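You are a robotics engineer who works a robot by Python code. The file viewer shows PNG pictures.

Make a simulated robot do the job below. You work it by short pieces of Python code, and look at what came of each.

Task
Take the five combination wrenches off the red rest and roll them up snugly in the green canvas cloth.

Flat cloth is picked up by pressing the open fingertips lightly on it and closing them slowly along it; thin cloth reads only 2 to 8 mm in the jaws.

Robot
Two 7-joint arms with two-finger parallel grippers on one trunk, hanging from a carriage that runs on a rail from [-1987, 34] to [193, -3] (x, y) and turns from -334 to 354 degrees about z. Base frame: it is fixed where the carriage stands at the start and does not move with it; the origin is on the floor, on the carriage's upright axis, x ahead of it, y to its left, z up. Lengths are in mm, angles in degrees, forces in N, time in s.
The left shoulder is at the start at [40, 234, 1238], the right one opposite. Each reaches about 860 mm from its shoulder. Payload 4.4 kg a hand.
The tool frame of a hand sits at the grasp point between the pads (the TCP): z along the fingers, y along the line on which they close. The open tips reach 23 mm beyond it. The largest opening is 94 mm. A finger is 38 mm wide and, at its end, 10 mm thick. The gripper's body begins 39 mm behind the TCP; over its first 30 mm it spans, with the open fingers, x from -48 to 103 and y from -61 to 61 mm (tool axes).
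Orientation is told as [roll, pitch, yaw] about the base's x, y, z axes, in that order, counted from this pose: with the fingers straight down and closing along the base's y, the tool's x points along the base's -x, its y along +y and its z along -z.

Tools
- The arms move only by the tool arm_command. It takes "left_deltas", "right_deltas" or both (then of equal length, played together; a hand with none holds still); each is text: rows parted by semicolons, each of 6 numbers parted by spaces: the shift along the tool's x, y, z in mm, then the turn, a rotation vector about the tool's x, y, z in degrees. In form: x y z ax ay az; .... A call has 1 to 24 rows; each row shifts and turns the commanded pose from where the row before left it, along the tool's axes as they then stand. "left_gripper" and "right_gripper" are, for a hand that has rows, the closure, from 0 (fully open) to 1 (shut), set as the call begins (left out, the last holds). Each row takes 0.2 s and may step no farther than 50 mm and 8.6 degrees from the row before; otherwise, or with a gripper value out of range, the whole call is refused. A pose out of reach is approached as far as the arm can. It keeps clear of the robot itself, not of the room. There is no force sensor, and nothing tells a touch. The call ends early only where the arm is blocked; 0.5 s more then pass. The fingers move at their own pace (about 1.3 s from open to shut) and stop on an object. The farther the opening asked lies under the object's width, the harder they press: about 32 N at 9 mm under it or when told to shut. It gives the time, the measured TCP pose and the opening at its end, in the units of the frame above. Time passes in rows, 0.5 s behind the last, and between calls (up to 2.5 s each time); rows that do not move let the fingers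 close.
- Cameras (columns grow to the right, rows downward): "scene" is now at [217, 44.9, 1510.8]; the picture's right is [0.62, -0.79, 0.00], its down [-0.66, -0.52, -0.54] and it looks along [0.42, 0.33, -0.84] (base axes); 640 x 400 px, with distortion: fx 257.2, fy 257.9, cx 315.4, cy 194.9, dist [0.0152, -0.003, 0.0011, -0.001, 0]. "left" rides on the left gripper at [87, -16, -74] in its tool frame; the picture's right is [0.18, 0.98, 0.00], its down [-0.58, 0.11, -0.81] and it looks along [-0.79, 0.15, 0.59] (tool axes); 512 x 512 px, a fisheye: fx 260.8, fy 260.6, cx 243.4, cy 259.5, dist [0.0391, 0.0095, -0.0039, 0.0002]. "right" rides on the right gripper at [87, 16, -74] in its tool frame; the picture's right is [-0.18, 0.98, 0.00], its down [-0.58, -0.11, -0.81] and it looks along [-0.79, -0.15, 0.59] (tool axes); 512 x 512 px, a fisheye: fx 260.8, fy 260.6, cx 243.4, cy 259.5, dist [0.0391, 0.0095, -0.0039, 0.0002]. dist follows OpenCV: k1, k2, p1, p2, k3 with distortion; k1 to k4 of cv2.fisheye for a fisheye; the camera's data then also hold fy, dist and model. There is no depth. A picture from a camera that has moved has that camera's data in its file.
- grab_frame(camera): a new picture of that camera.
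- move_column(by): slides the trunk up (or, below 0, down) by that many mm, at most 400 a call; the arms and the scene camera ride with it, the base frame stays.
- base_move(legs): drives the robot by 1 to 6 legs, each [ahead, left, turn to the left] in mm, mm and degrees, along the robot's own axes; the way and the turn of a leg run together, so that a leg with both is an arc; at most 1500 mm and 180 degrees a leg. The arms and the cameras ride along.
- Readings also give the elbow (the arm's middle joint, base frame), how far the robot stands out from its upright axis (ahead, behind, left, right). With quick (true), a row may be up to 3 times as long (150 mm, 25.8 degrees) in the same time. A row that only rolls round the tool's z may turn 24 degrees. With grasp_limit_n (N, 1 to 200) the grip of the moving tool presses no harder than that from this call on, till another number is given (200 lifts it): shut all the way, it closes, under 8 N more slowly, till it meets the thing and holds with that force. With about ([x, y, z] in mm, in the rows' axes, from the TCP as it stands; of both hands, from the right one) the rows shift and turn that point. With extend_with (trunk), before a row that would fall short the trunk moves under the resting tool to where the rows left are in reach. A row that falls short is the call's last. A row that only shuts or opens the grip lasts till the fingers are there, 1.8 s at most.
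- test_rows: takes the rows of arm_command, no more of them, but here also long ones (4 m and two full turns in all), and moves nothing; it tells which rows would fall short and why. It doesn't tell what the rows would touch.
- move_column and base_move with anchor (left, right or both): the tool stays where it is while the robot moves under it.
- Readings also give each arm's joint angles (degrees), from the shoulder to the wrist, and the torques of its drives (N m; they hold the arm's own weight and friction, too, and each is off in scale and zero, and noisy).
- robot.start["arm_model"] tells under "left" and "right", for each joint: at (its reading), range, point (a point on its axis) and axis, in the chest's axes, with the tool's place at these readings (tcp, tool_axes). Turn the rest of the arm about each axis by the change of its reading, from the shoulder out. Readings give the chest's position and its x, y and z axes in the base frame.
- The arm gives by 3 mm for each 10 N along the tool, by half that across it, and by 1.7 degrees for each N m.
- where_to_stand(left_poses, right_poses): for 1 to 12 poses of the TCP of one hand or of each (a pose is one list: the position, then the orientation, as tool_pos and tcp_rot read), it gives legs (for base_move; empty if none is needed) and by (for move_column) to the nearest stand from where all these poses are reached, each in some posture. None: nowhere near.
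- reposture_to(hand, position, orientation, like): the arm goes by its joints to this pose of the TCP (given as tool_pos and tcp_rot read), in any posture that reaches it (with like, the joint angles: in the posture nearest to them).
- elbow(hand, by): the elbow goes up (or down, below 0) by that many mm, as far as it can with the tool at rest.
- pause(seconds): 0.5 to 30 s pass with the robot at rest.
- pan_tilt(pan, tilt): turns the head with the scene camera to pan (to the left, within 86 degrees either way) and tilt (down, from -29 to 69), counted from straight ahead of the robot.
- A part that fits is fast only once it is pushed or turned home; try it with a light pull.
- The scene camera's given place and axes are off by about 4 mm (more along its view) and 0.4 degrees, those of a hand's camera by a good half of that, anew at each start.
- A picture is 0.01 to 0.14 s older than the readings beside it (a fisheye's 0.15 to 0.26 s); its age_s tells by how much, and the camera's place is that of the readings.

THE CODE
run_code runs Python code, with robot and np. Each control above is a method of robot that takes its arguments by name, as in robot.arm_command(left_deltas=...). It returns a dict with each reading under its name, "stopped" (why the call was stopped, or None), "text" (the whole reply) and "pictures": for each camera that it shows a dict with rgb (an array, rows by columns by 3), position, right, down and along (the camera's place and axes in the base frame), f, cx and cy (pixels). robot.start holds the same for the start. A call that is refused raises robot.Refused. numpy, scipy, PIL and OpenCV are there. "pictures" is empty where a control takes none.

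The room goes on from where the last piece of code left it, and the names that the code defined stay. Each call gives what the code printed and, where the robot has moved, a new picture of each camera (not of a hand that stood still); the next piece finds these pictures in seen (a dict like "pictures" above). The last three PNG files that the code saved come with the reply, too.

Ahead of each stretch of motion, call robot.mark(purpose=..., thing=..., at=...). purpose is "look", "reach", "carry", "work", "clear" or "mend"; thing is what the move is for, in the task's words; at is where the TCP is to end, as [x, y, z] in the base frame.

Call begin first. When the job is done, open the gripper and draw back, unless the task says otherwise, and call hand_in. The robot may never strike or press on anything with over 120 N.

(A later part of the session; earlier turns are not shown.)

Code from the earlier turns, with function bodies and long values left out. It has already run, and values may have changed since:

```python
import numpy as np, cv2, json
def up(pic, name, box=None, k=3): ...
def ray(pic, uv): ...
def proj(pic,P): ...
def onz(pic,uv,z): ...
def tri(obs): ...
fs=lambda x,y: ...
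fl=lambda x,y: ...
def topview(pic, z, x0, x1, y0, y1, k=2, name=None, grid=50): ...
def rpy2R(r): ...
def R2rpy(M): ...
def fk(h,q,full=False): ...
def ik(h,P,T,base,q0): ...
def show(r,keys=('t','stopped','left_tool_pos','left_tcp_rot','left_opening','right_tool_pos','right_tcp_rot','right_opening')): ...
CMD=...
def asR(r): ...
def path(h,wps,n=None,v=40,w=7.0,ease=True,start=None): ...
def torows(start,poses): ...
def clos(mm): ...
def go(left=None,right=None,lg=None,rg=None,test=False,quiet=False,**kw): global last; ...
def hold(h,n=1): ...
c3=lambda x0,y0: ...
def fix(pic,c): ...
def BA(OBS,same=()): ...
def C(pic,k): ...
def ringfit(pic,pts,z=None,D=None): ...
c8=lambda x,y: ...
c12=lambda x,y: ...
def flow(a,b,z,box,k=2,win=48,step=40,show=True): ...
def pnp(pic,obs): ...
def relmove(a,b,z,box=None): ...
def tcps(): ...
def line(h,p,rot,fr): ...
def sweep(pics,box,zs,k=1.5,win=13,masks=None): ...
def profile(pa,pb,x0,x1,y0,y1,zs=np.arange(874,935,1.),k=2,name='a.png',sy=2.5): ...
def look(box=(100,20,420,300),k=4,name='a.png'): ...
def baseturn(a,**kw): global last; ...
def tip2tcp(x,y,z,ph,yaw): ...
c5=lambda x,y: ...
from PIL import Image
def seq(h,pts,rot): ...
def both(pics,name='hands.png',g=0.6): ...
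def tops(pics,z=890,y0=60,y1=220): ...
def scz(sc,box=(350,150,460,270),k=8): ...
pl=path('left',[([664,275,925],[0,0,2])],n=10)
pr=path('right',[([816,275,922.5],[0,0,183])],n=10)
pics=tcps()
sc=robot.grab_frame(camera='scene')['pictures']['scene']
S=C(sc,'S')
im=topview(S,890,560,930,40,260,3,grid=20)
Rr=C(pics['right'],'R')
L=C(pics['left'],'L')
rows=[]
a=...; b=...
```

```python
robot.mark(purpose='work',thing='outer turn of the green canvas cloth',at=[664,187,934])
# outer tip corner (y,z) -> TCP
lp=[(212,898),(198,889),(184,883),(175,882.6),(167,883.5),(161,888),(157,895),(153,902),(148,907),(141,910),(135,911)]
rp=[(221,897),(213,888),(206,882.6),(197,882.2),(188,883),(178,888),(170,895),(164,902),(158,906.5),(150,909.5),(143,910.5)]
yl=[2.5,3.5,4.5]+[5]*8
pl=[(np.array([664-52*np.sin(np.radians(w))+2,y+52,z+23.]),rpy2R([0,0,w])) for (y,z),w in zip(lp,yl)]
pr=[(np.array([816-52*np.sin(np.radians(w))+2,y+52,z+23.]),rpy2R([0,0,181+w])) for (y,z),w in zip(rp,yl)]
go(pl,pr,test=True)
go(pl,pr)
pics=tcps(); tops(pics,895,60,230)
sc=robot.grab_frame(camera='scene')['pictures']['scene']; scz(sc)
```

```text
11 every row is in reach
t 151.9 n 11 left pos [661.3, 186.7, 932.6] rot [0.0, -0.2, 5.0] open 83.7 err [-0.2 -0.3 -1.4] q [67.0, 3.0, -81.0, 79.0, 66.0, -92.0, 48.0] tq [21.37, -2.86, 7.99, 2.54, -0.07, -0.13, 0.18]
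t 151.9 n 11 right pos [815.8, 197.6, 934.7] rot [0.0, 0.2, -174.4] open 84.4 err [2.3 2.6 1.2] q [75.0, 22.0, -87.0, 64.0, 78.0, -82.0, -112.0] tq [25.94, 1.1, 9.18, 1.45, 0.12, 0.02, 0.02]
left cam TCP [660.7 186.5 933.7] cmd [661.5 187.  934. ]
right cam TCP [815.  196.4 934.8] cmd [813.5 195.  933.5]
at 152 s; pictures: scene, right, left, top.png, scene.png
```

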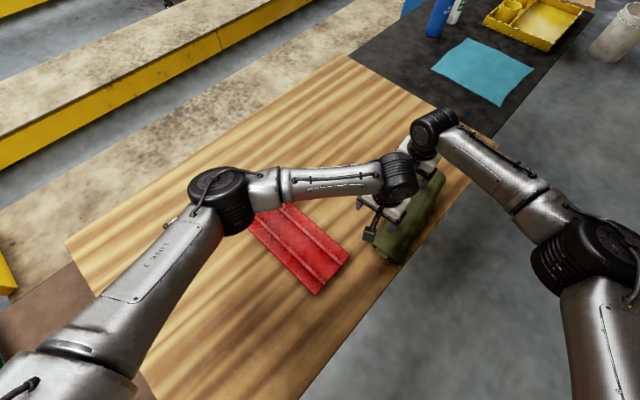

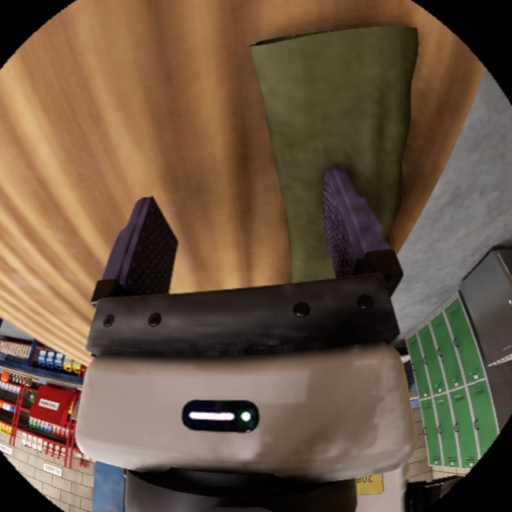

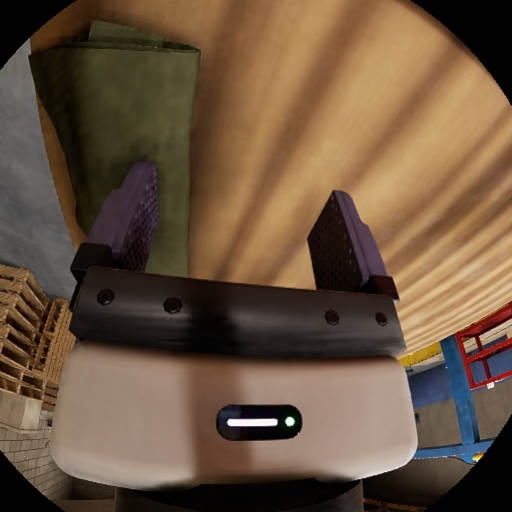

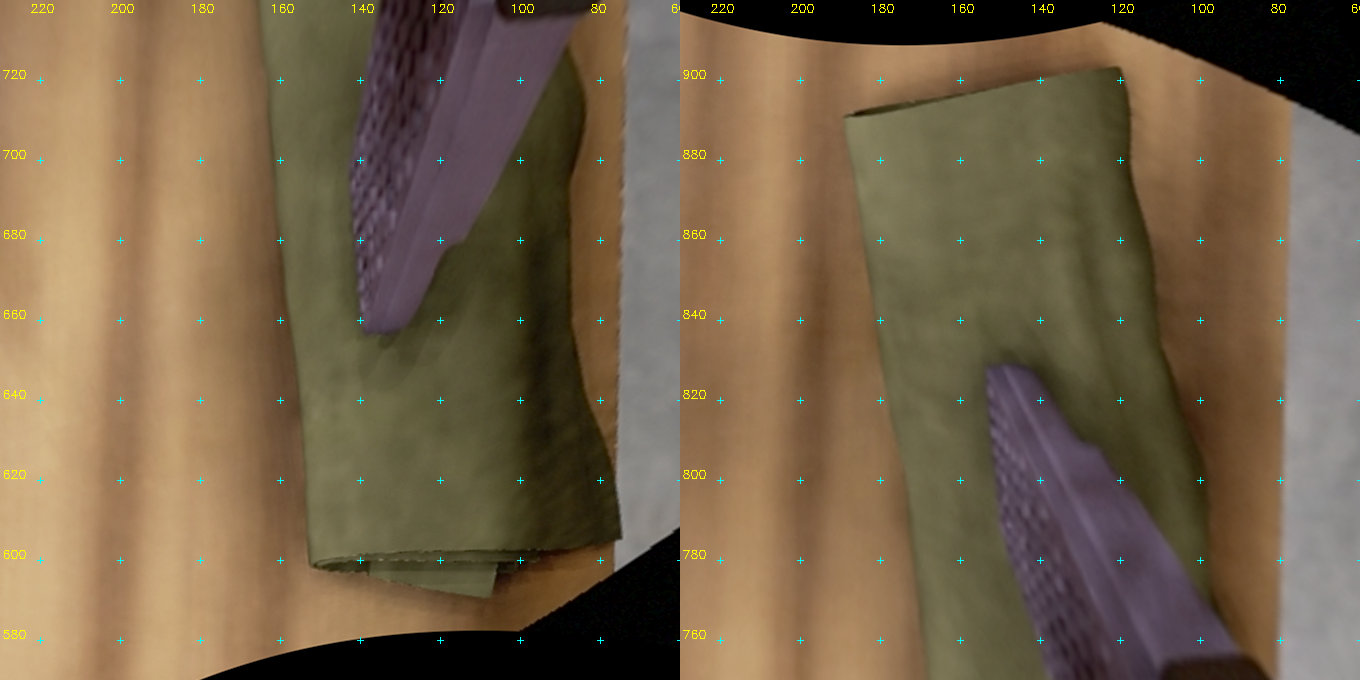

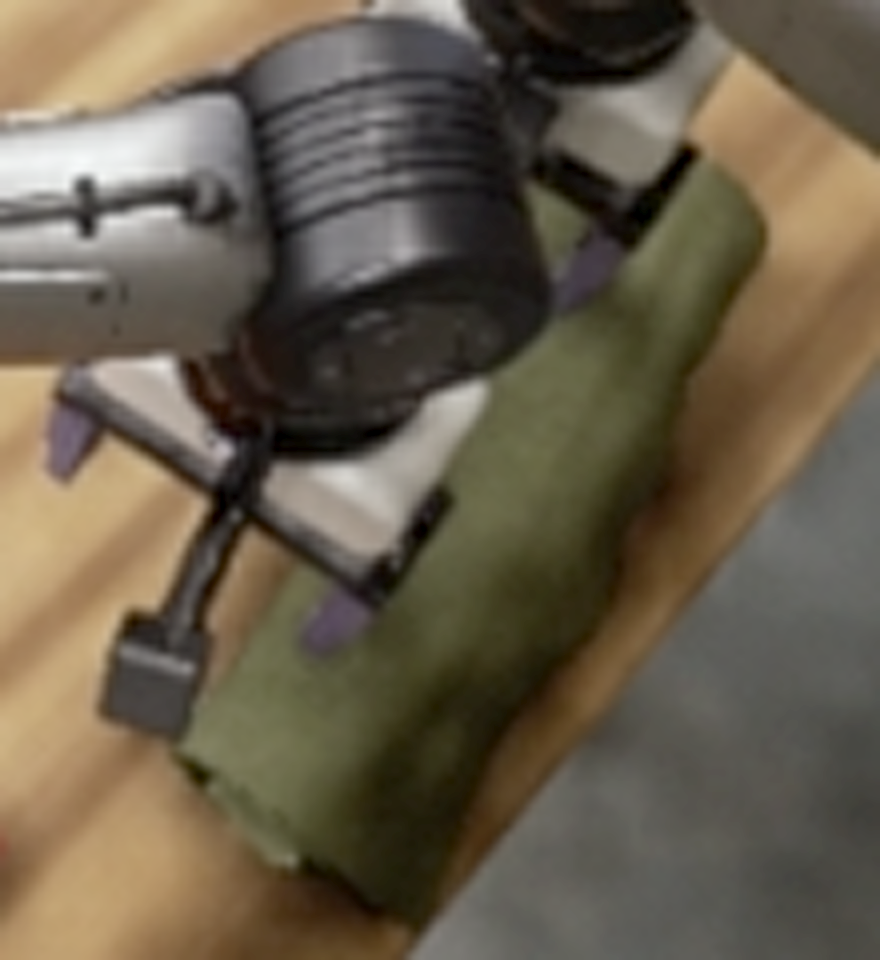

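```python
robot.mark(purpose='work',thing='outer turn of the green canvas cloth',at=[666,137,929])
dl=[(-6,0),(-15,0),(-25,0),(-35,0),(-43,-0.5),(-48,-2),(-50,-5)]
pl=[(CMD['left'][0]+[-a*0.087,a,b],rpy2R([0,0,5])) for a,b in dl]
pr=[(CMD['right'][0]+[-a*0.087,a,b],rpy2R([0,0,186])) for a,b in dl]
go(pl,pr)
pics=tcps(); tops(pics,895,40,210)
sc=robot.grab_frame(camera='scene')['pictures']['scene']; scz(sc,(350,160,460,280))
```

```text
t 153.9 n 7 left pos [666.5, 136.3, 929.0] rot [0.0, -0.2, 5.0] open 83.7 err [ 0.7 -0.7  0. ] q [66.0, -3.0, -82.0, 76.0, 64.0, -92.0, 51.0] tq [21.02, -4.69, 8.21, 2.18, -0.08, -0.26, 0.19]
t 153.9 n 7 right pos [817.4, 146.6, 928.9] rot [0.0, 0.2, -174.4] open 84.4 err [-0.4  1.6  0.4] q [74.0, 30.0, -86.0, 73.0, 78.0, -82.0, -111.0] tq [24.59, 0.85, 9.13, 1.64, 0.09, 0.11, -0.04]
left cam TCP [665.4 136.7 928.7] cmd [665.8 137.  929. ]
right cam TCP [818.5 146.4 929.9] cmd [817.8 145.  928.5]
at 154 s; pictures: scene, right, left, top.png, scene.png
```

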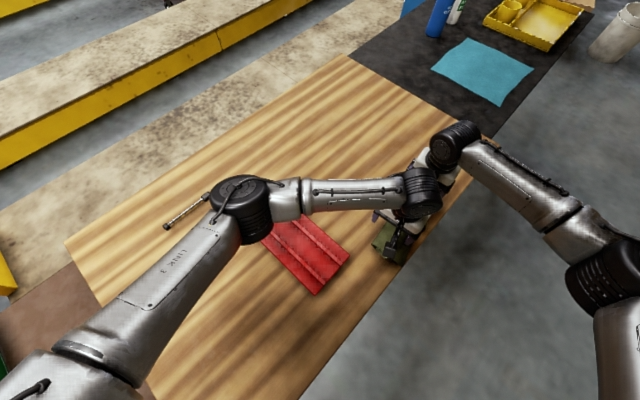

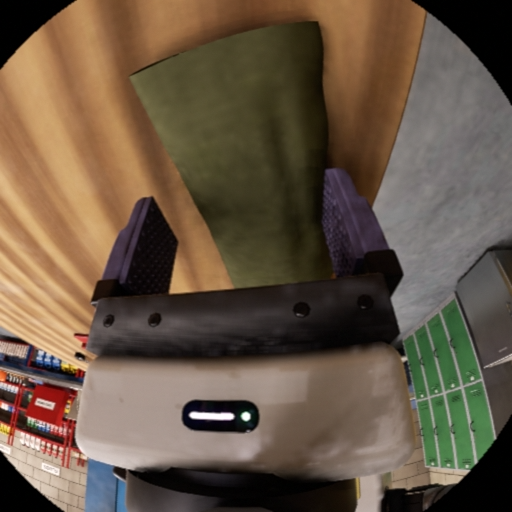

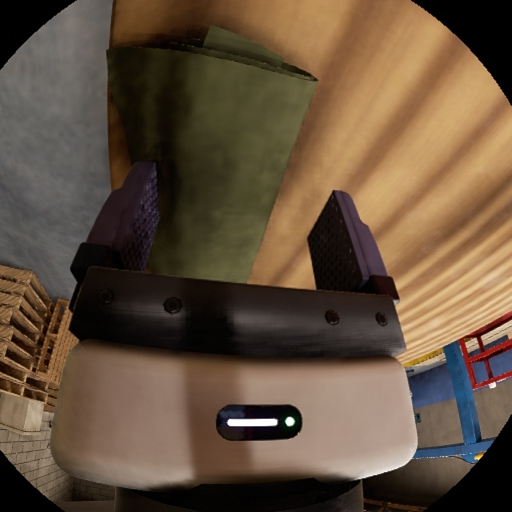

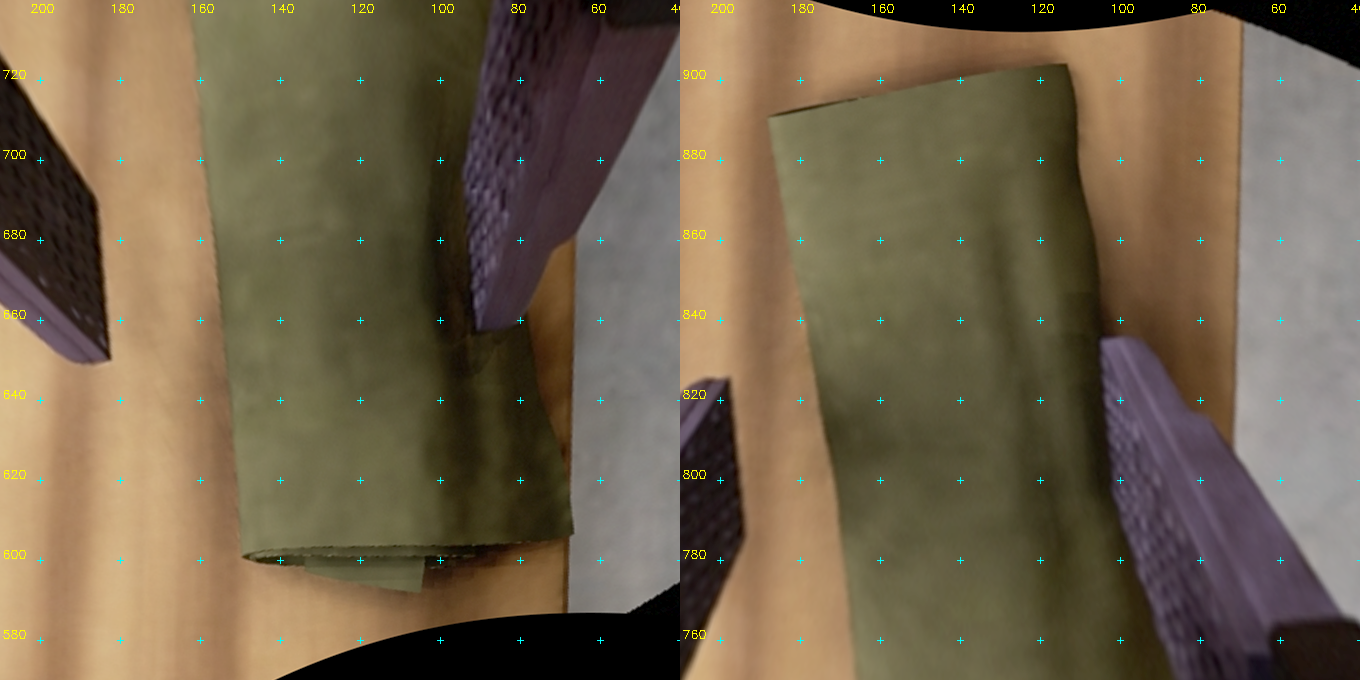

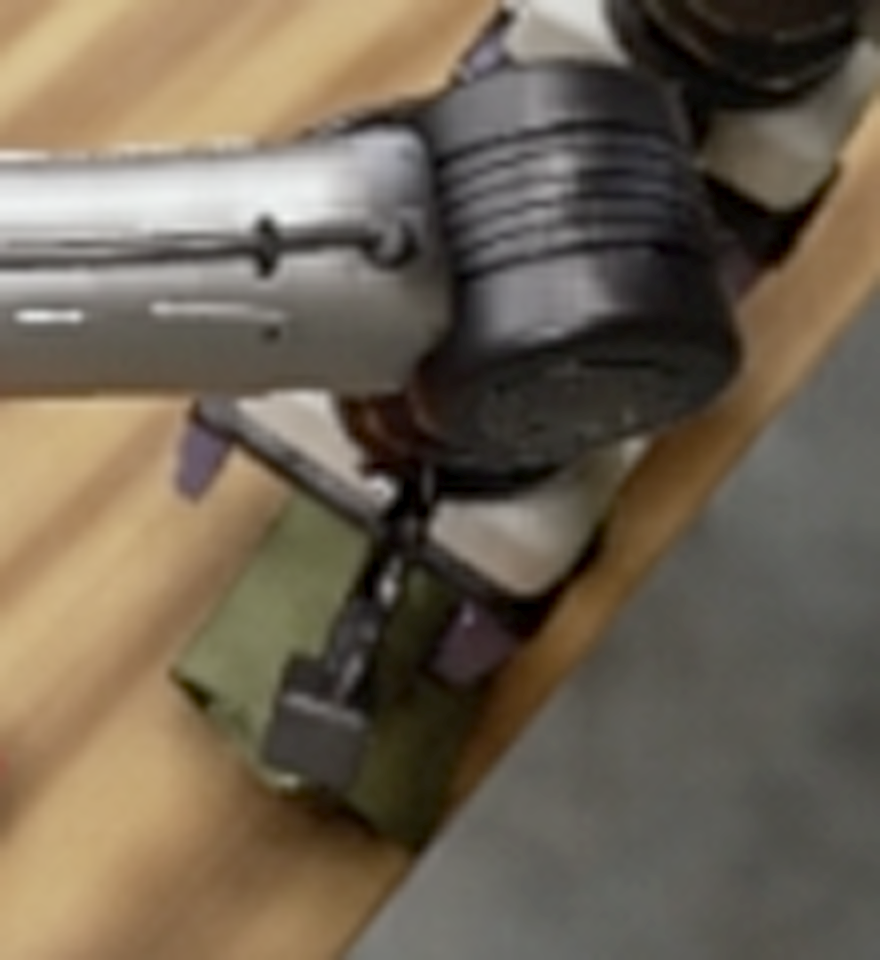

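```python
robot.mark(purpose='work',thing='free end of the green canvas cloth',at=[666,138,906])
pl=seq('left',[[665.7,138,929],[665.7,138.5,926],[665.7,138.5,921],[665.7,138.5,915]],[0,0,5])
pr=seq('right',[[817.3,150,930],[817.3,151,926],[817.3,151,920.5],[817.3,150.5,914.5]],[0,0,186])
go(pl,pr)
pics=tcps(); tops(pics,890,40,210); both(pics)
```

```text
t 155.2 n 4 left pos [665.2, 138.3, 913.8] rot [-0.1, -0.2, 5.0] open 83.9 err [-0.5 -0.2 -1.2] q [65.0, -2.0, -83.0, 75.0, 63.0, -91.0, 50.0] tq [19.85, -3.51, 6.96, 1.79, -0.16, -0.35, 0.08]
t 155.2 n 4 right pos [817.6, 151.5, 917.0] rot [0.0, 0.2, -174.4] open 84.4 err [0.3 1.  2.5] q [73.0, 28.0, -86.0, 71.0, 77.0, -80.0, -112.0] tq [24.45, 2.34, 8.84, 1.91, 0.04, 0.24, 0.14]
left cam TCP [664.2 137.6 913.3] cmd [665.7 138.5 915. ]
right cam TCP [817.5 150.6 916.5] cmd [817.3 150.5 914.5]
at 155 s; pictures: scene, right, left, top.png, hands.png
```

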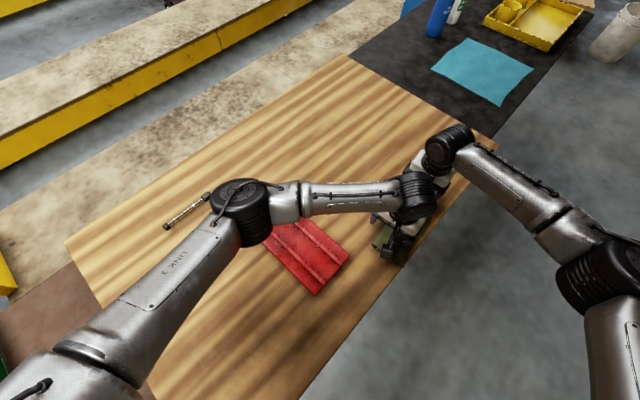

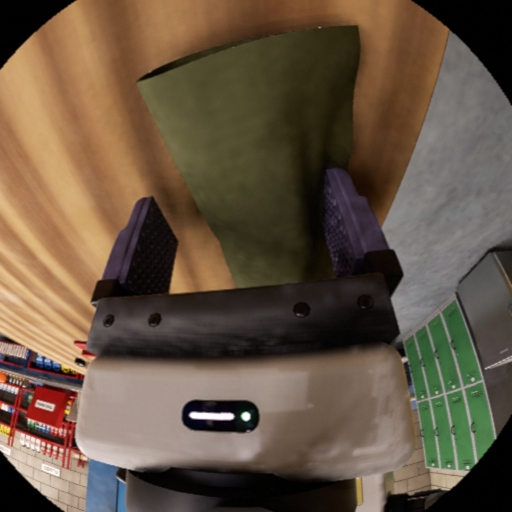

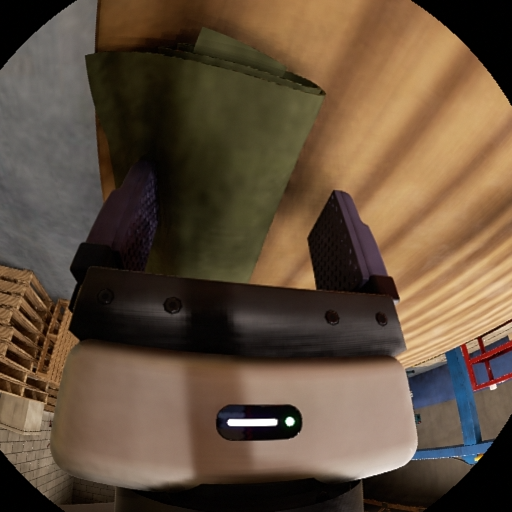

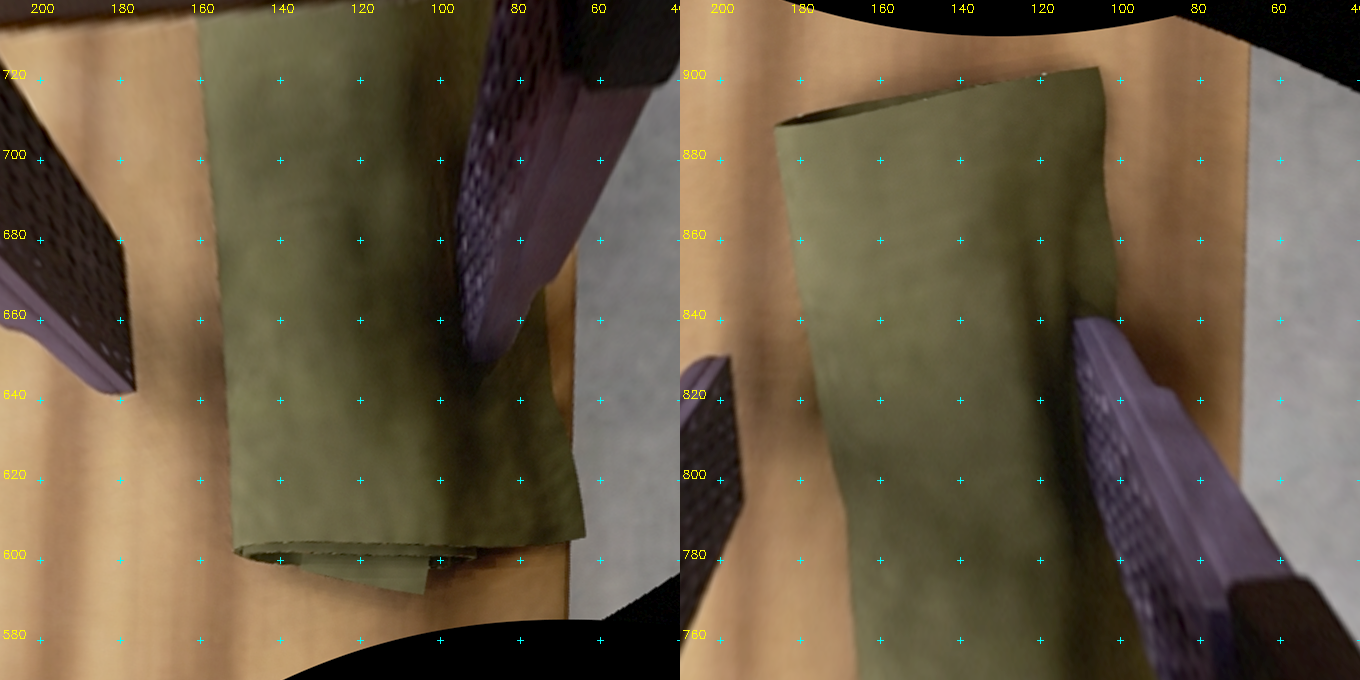

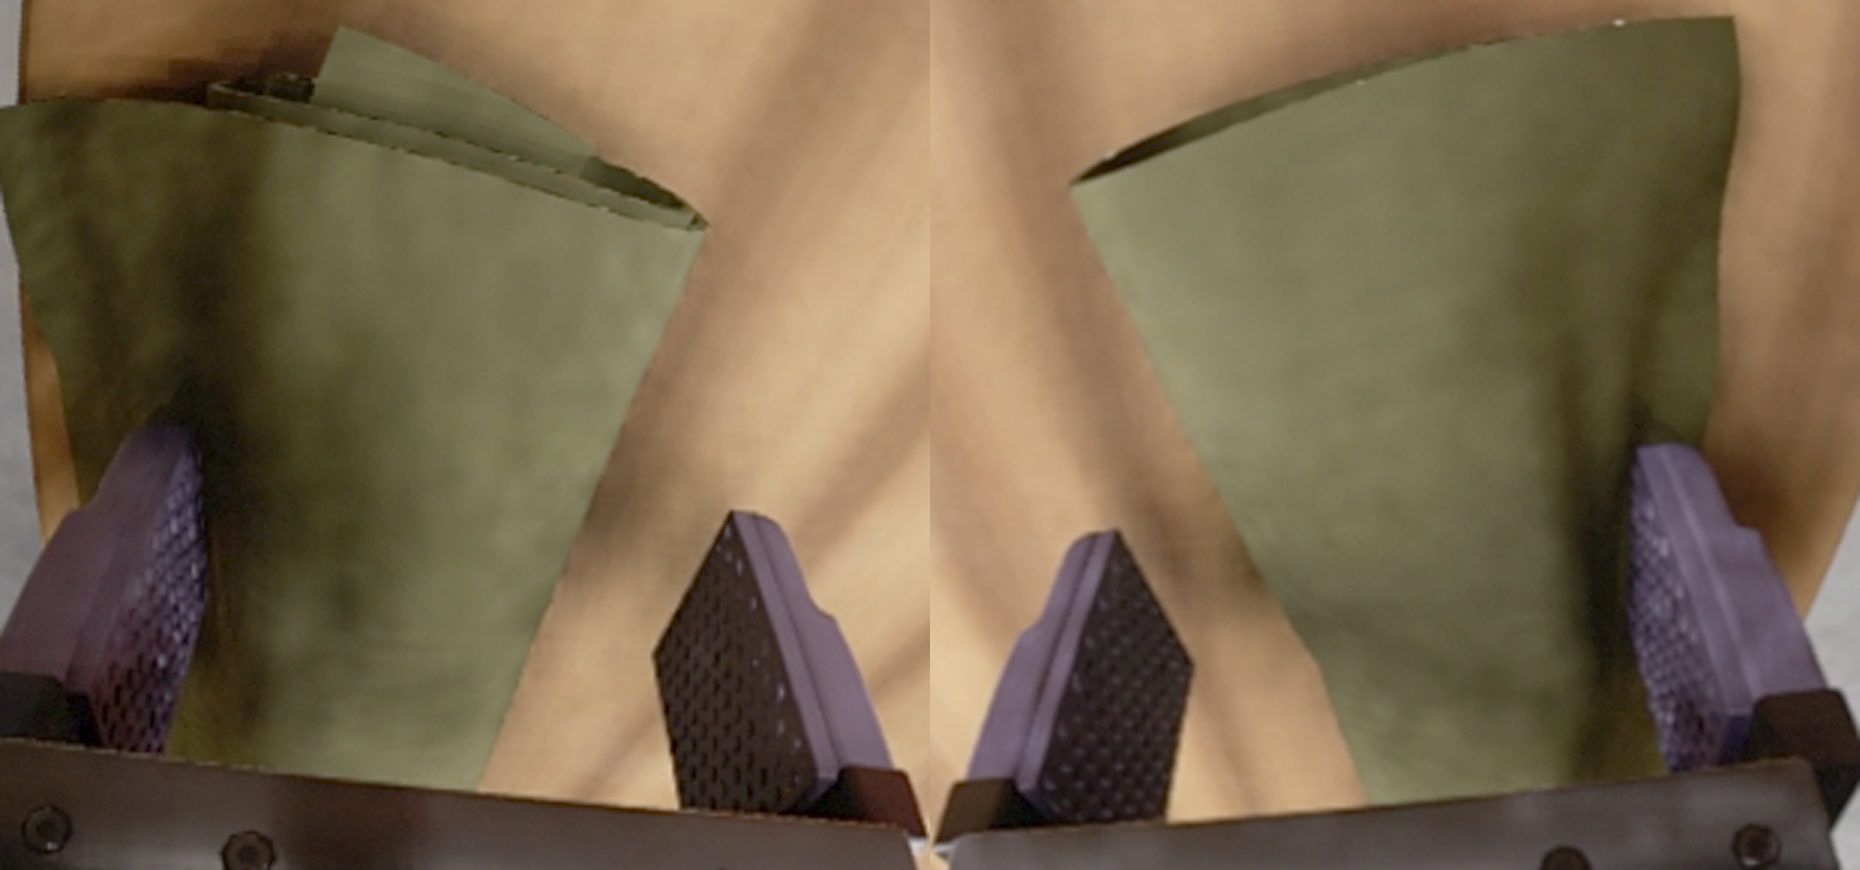

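```python
robot.mark(purpose='work',thing='free end of the green canvas cloth',at=[666,132,904])
pl=seq('left',[[665.7,138.5,910],[665.7,138,906],[665.7,138,904],[665.8,136.5,904],[665.9,134.5,904],[666,133,904],[666,132,904]],[0,0,5])
pr=seq('right',[[817.3,150.5,909],[817.3,150.5,904.5],[817.3,150,902.3],[817.5,147,902.3],[817.7,143,902.3],[818,139.5,902.3],[818,137.5,902.3]],[0,0,186])
go(pl,pr)
pics=tcps(); tops(pics,890,40,210); both(pics)
```

```text
t 157.2 n 7 left pos [666.5, 133.1, 903.7] rot [-0.2, -0.1, 5.0] open 83.4 err [ 0.5  1.1 -0.3] q [65.0, -4.0, -84.0, 74.0, 64.0, -89.0, 50.0] tq [19.05, -5.26, 6.32, 2.14, -0.1, -0.23, 0.21]
t 157.2 n 7 right pos [818.0, 139.7, 904.9] rot [0.0, 0.2, -174.2] open 84.0 err [0.  2.2 2.6] q [71.0, 30.0, -87.0, 72.0, 76.0, -80.0, -112.0] tq [21.79, 2.53, 8.02, 1.47, 0.09, 0.09, 0.04]
left cam TCP [666.4 133.1 903.7] cmd [666. 132. 904.]
right cam TCP [816.9 138.4 904.7] cmd [818.  137.5 902.3]
at 157 s; pictures: scene, right, left, top.png, hands.png
```

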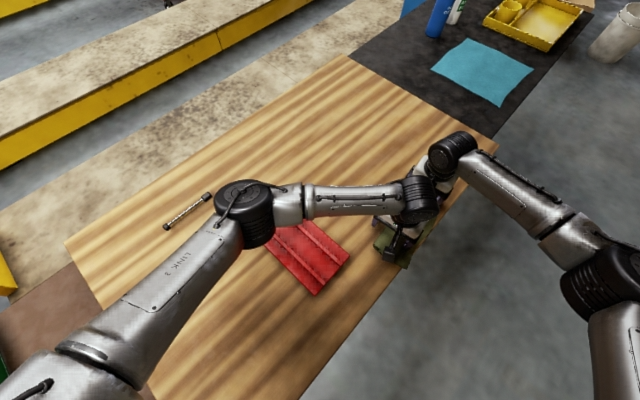

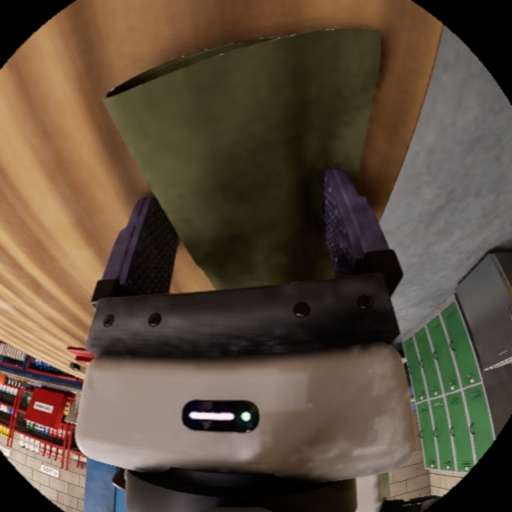

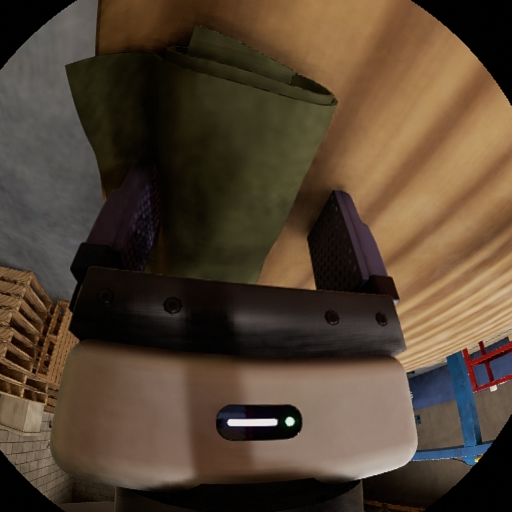

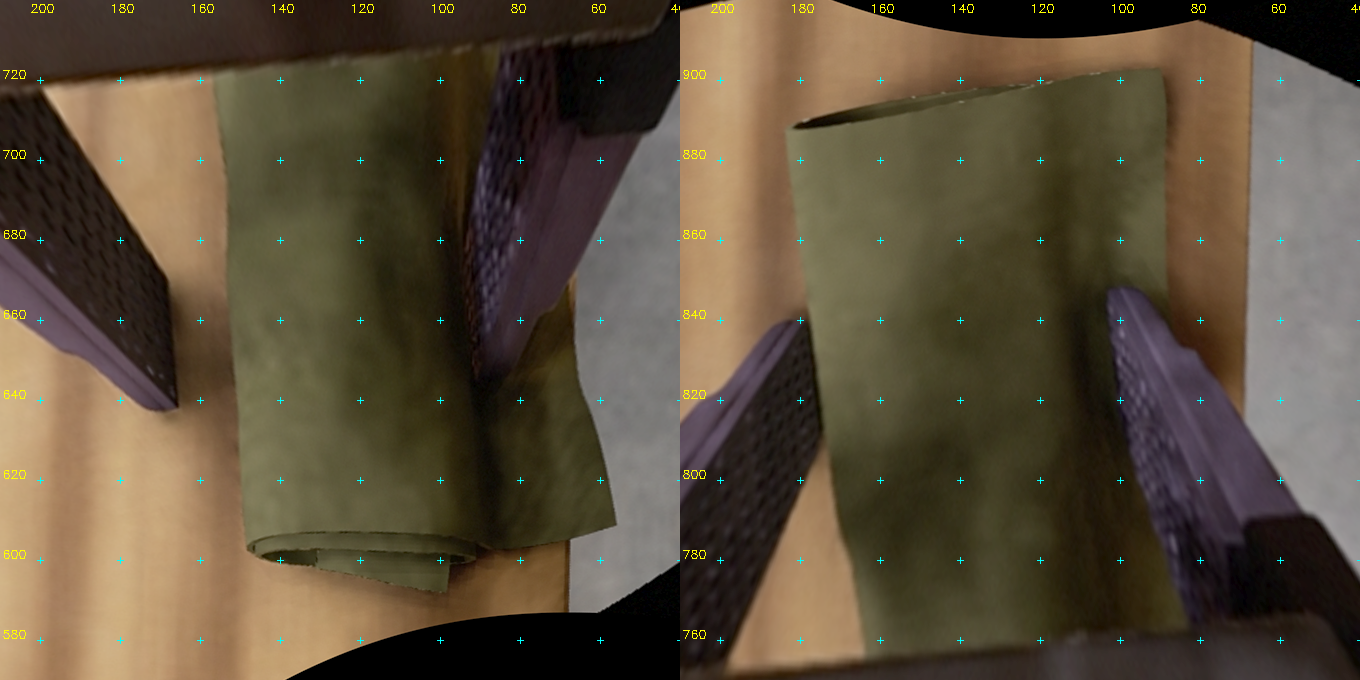

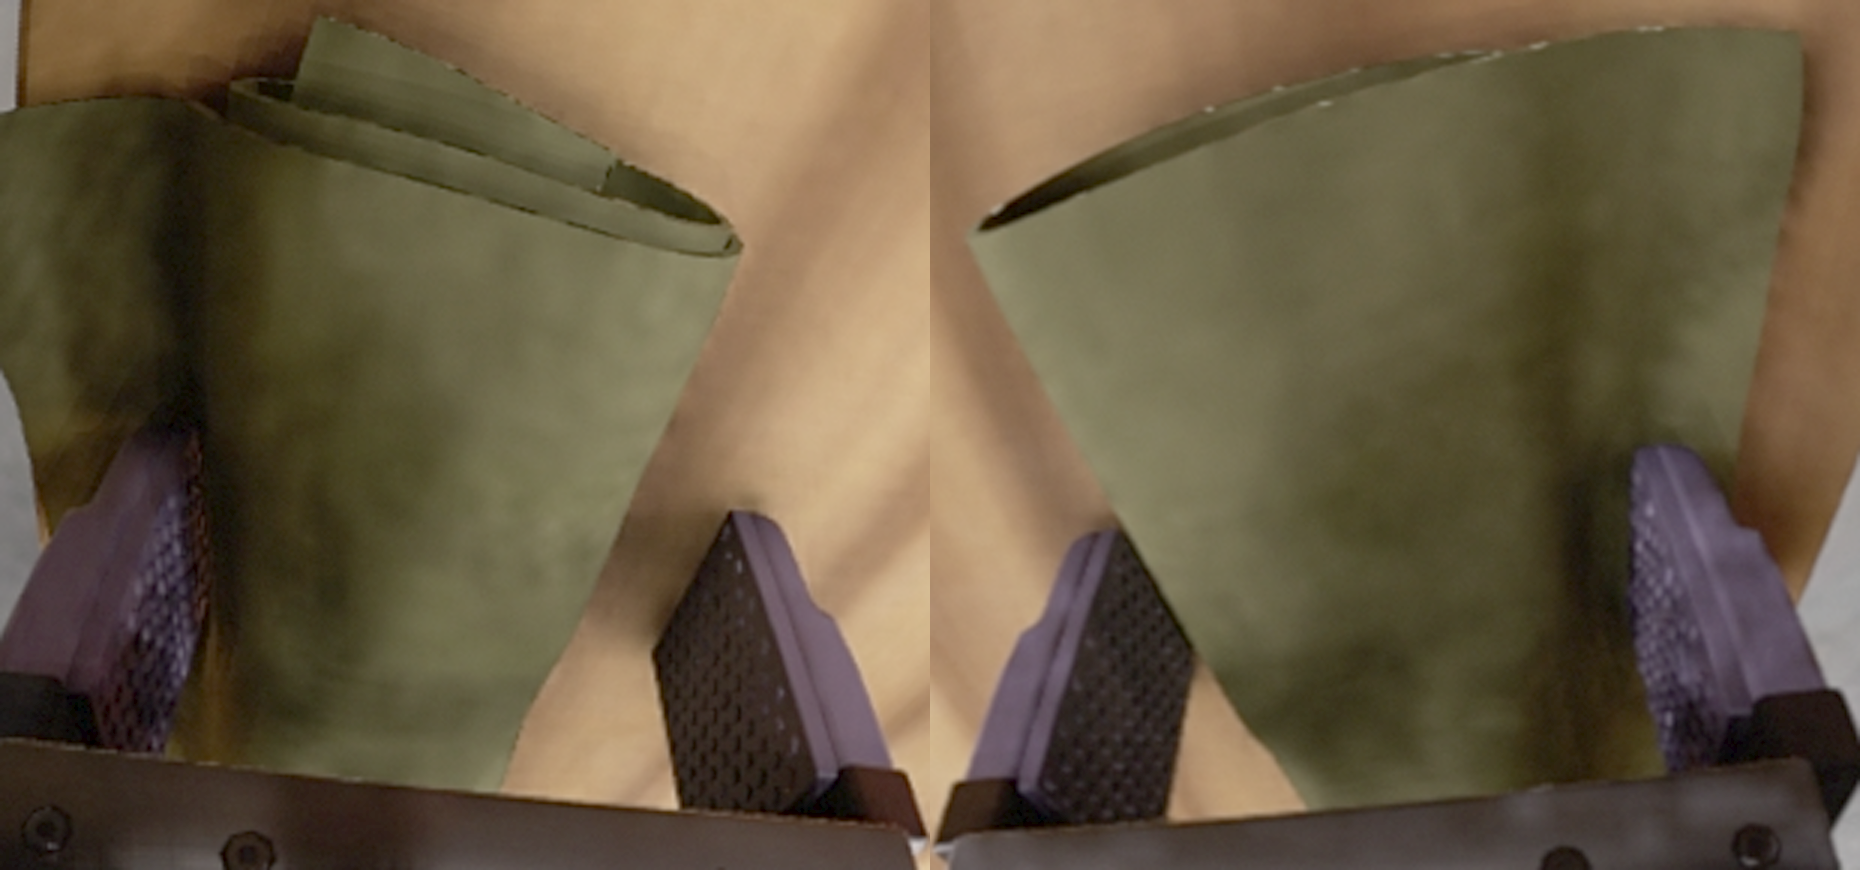

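```python
robot.mark(purpose='work',thing='free end of the green canvas cloth',at=[819,122,902.3])
pr=seq('right',[[818.2,135,902.3],[818.5,131,902.3],[818.8,127,902.3],[819,123.5,902.3],[819,121.5,902.3]],[0,0,186])
go(None,pr)
pics=tcps(); tops(pics,890,40,210); both(pics)
```

```text
t 158.6 n 5 right pos [820.0, 124.4, 903.4] rot [0.1, 0.2, -174.4] open 84.0 err [1.  2.9 1.1] q [72.0, 32.0, -88.0, 74.0, 77.0, -79.0, -112.0] tq [22.13, 2.73, 8.5, 0.87, 0.1, 0.04, 0.14]
left cam TCP [666.4 132.9 903.7] cmd [666. 132. 904.]
right cam TCP [819.7 123.8 906. ] cmd [819.  121.5 902.3]
at 159 s; pictures: scene, right, top.png, hands.png
```

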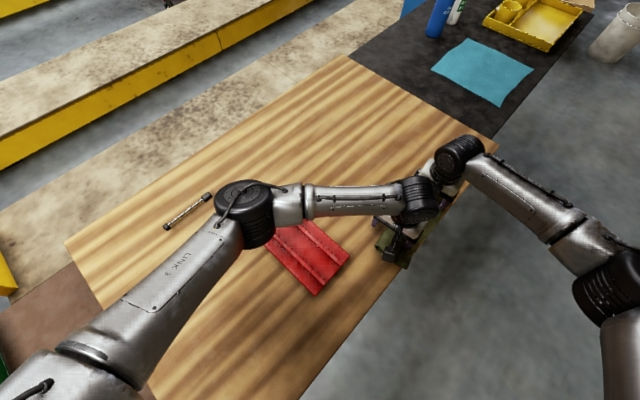

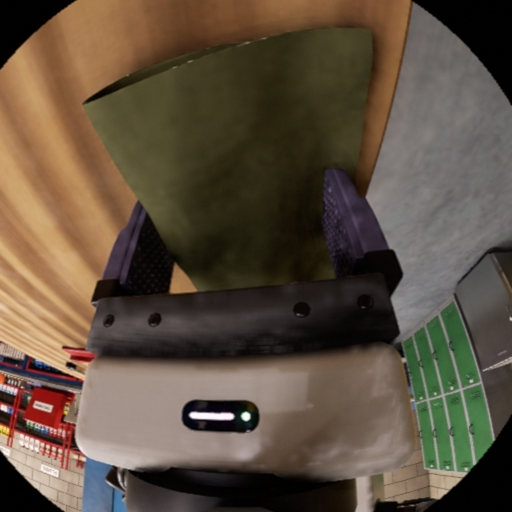

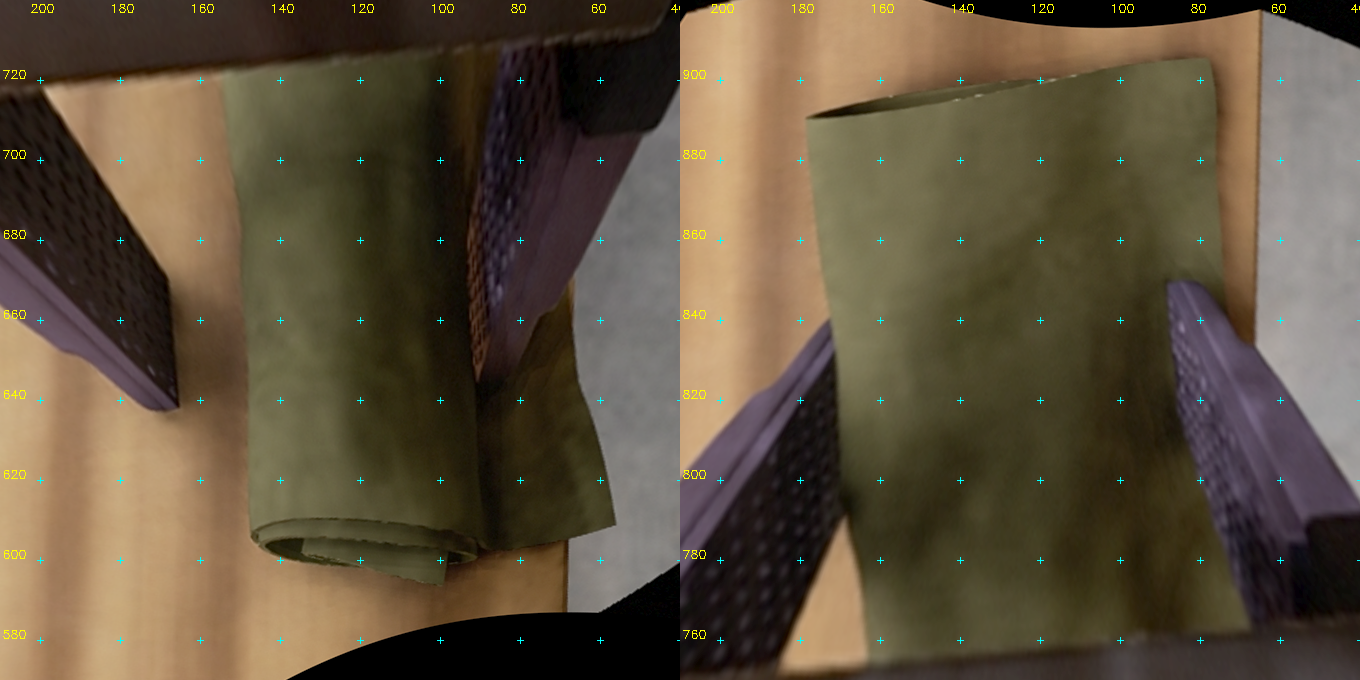

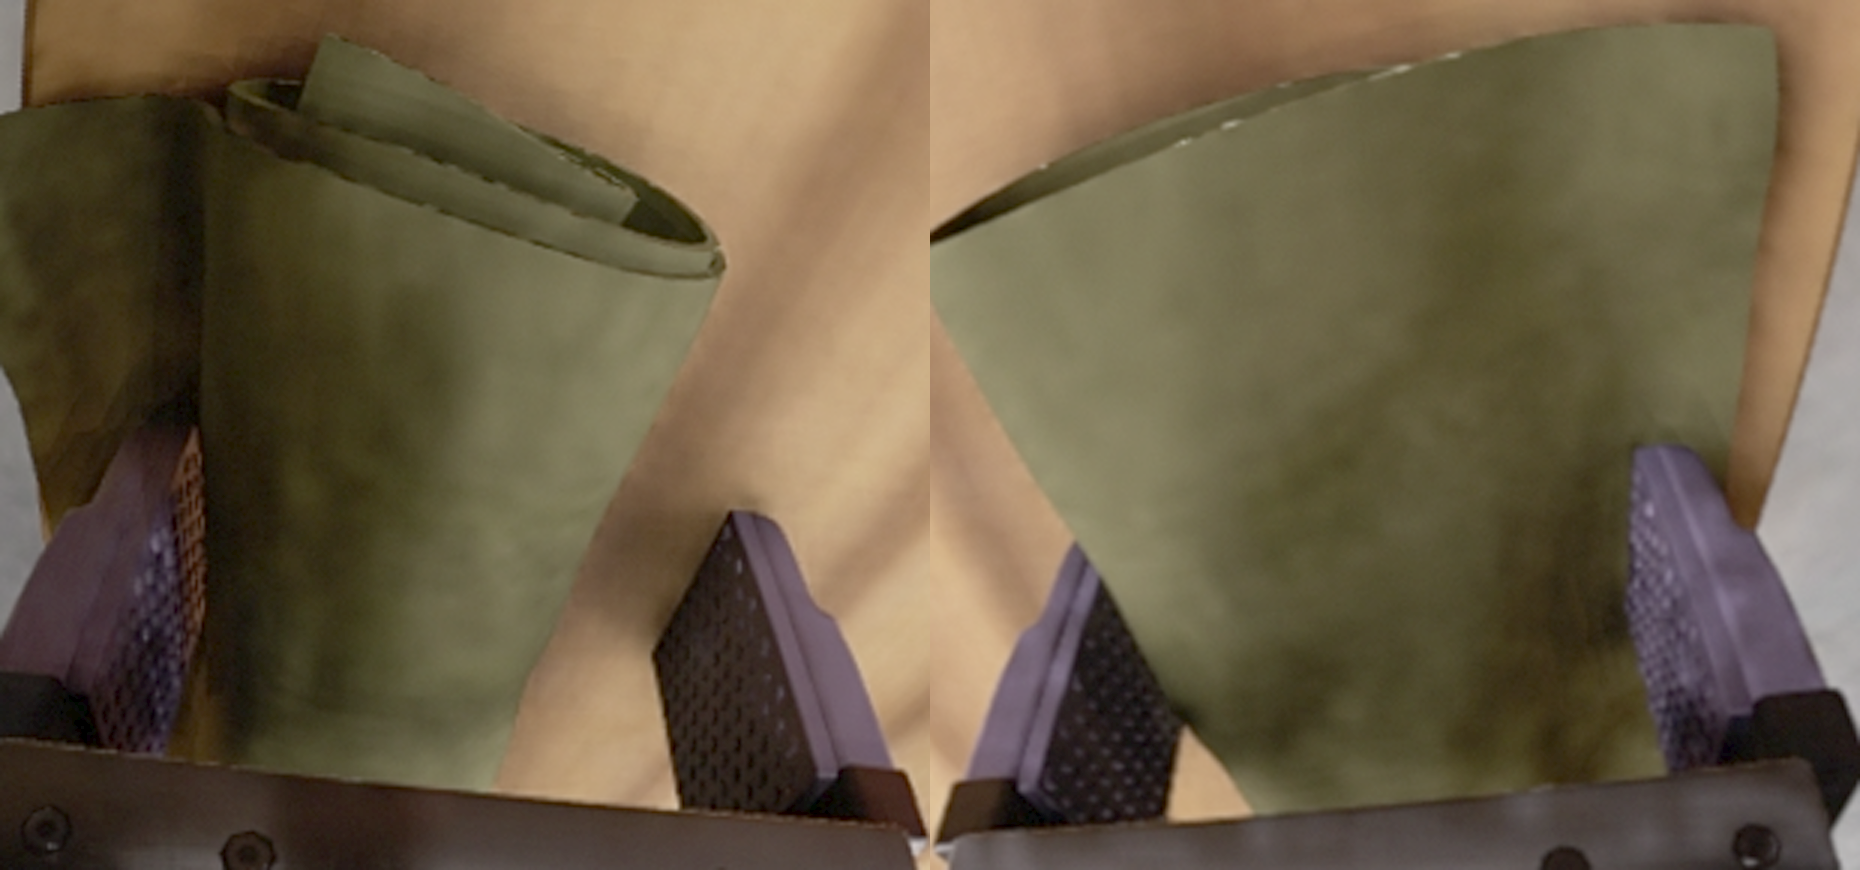

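```python
robot.mark(purpose='reach',thing='rolled green canvas cloth',at=[818,143,904])
pr=seq('right',[[819,122,908],[819,124,918],[818.8,130,926],[818.4,138,928],[818,142.5,924],[818,143,916],[818,143,909],[818,143,904]],[0,0,186])
go(None,pr)
pics=tcps(); tops(pics,890,40,210); both(pics)
```

```text
t 160.6 n 8 right pos [816.8, 145.7, 906.8] rot [0.0, 0.2, -174.4] open 84.1 err [-1.2  2.7  2.8] q [72.0, 29.0, -87.0, 71.0, 77.0, -79.0, -112.0] tq [24.79, 1.36, 8.83, 1.72, -0.05, 0.2, 0.14]
left cam TCP [666.3 132.6 903.7] cmd [666. 132. 904.]
right cam TCP [818.9 144.9 905.2] cmd [818. 143. 904.]
at 161 s; pictures: scene, right, top.png, hands.png
```

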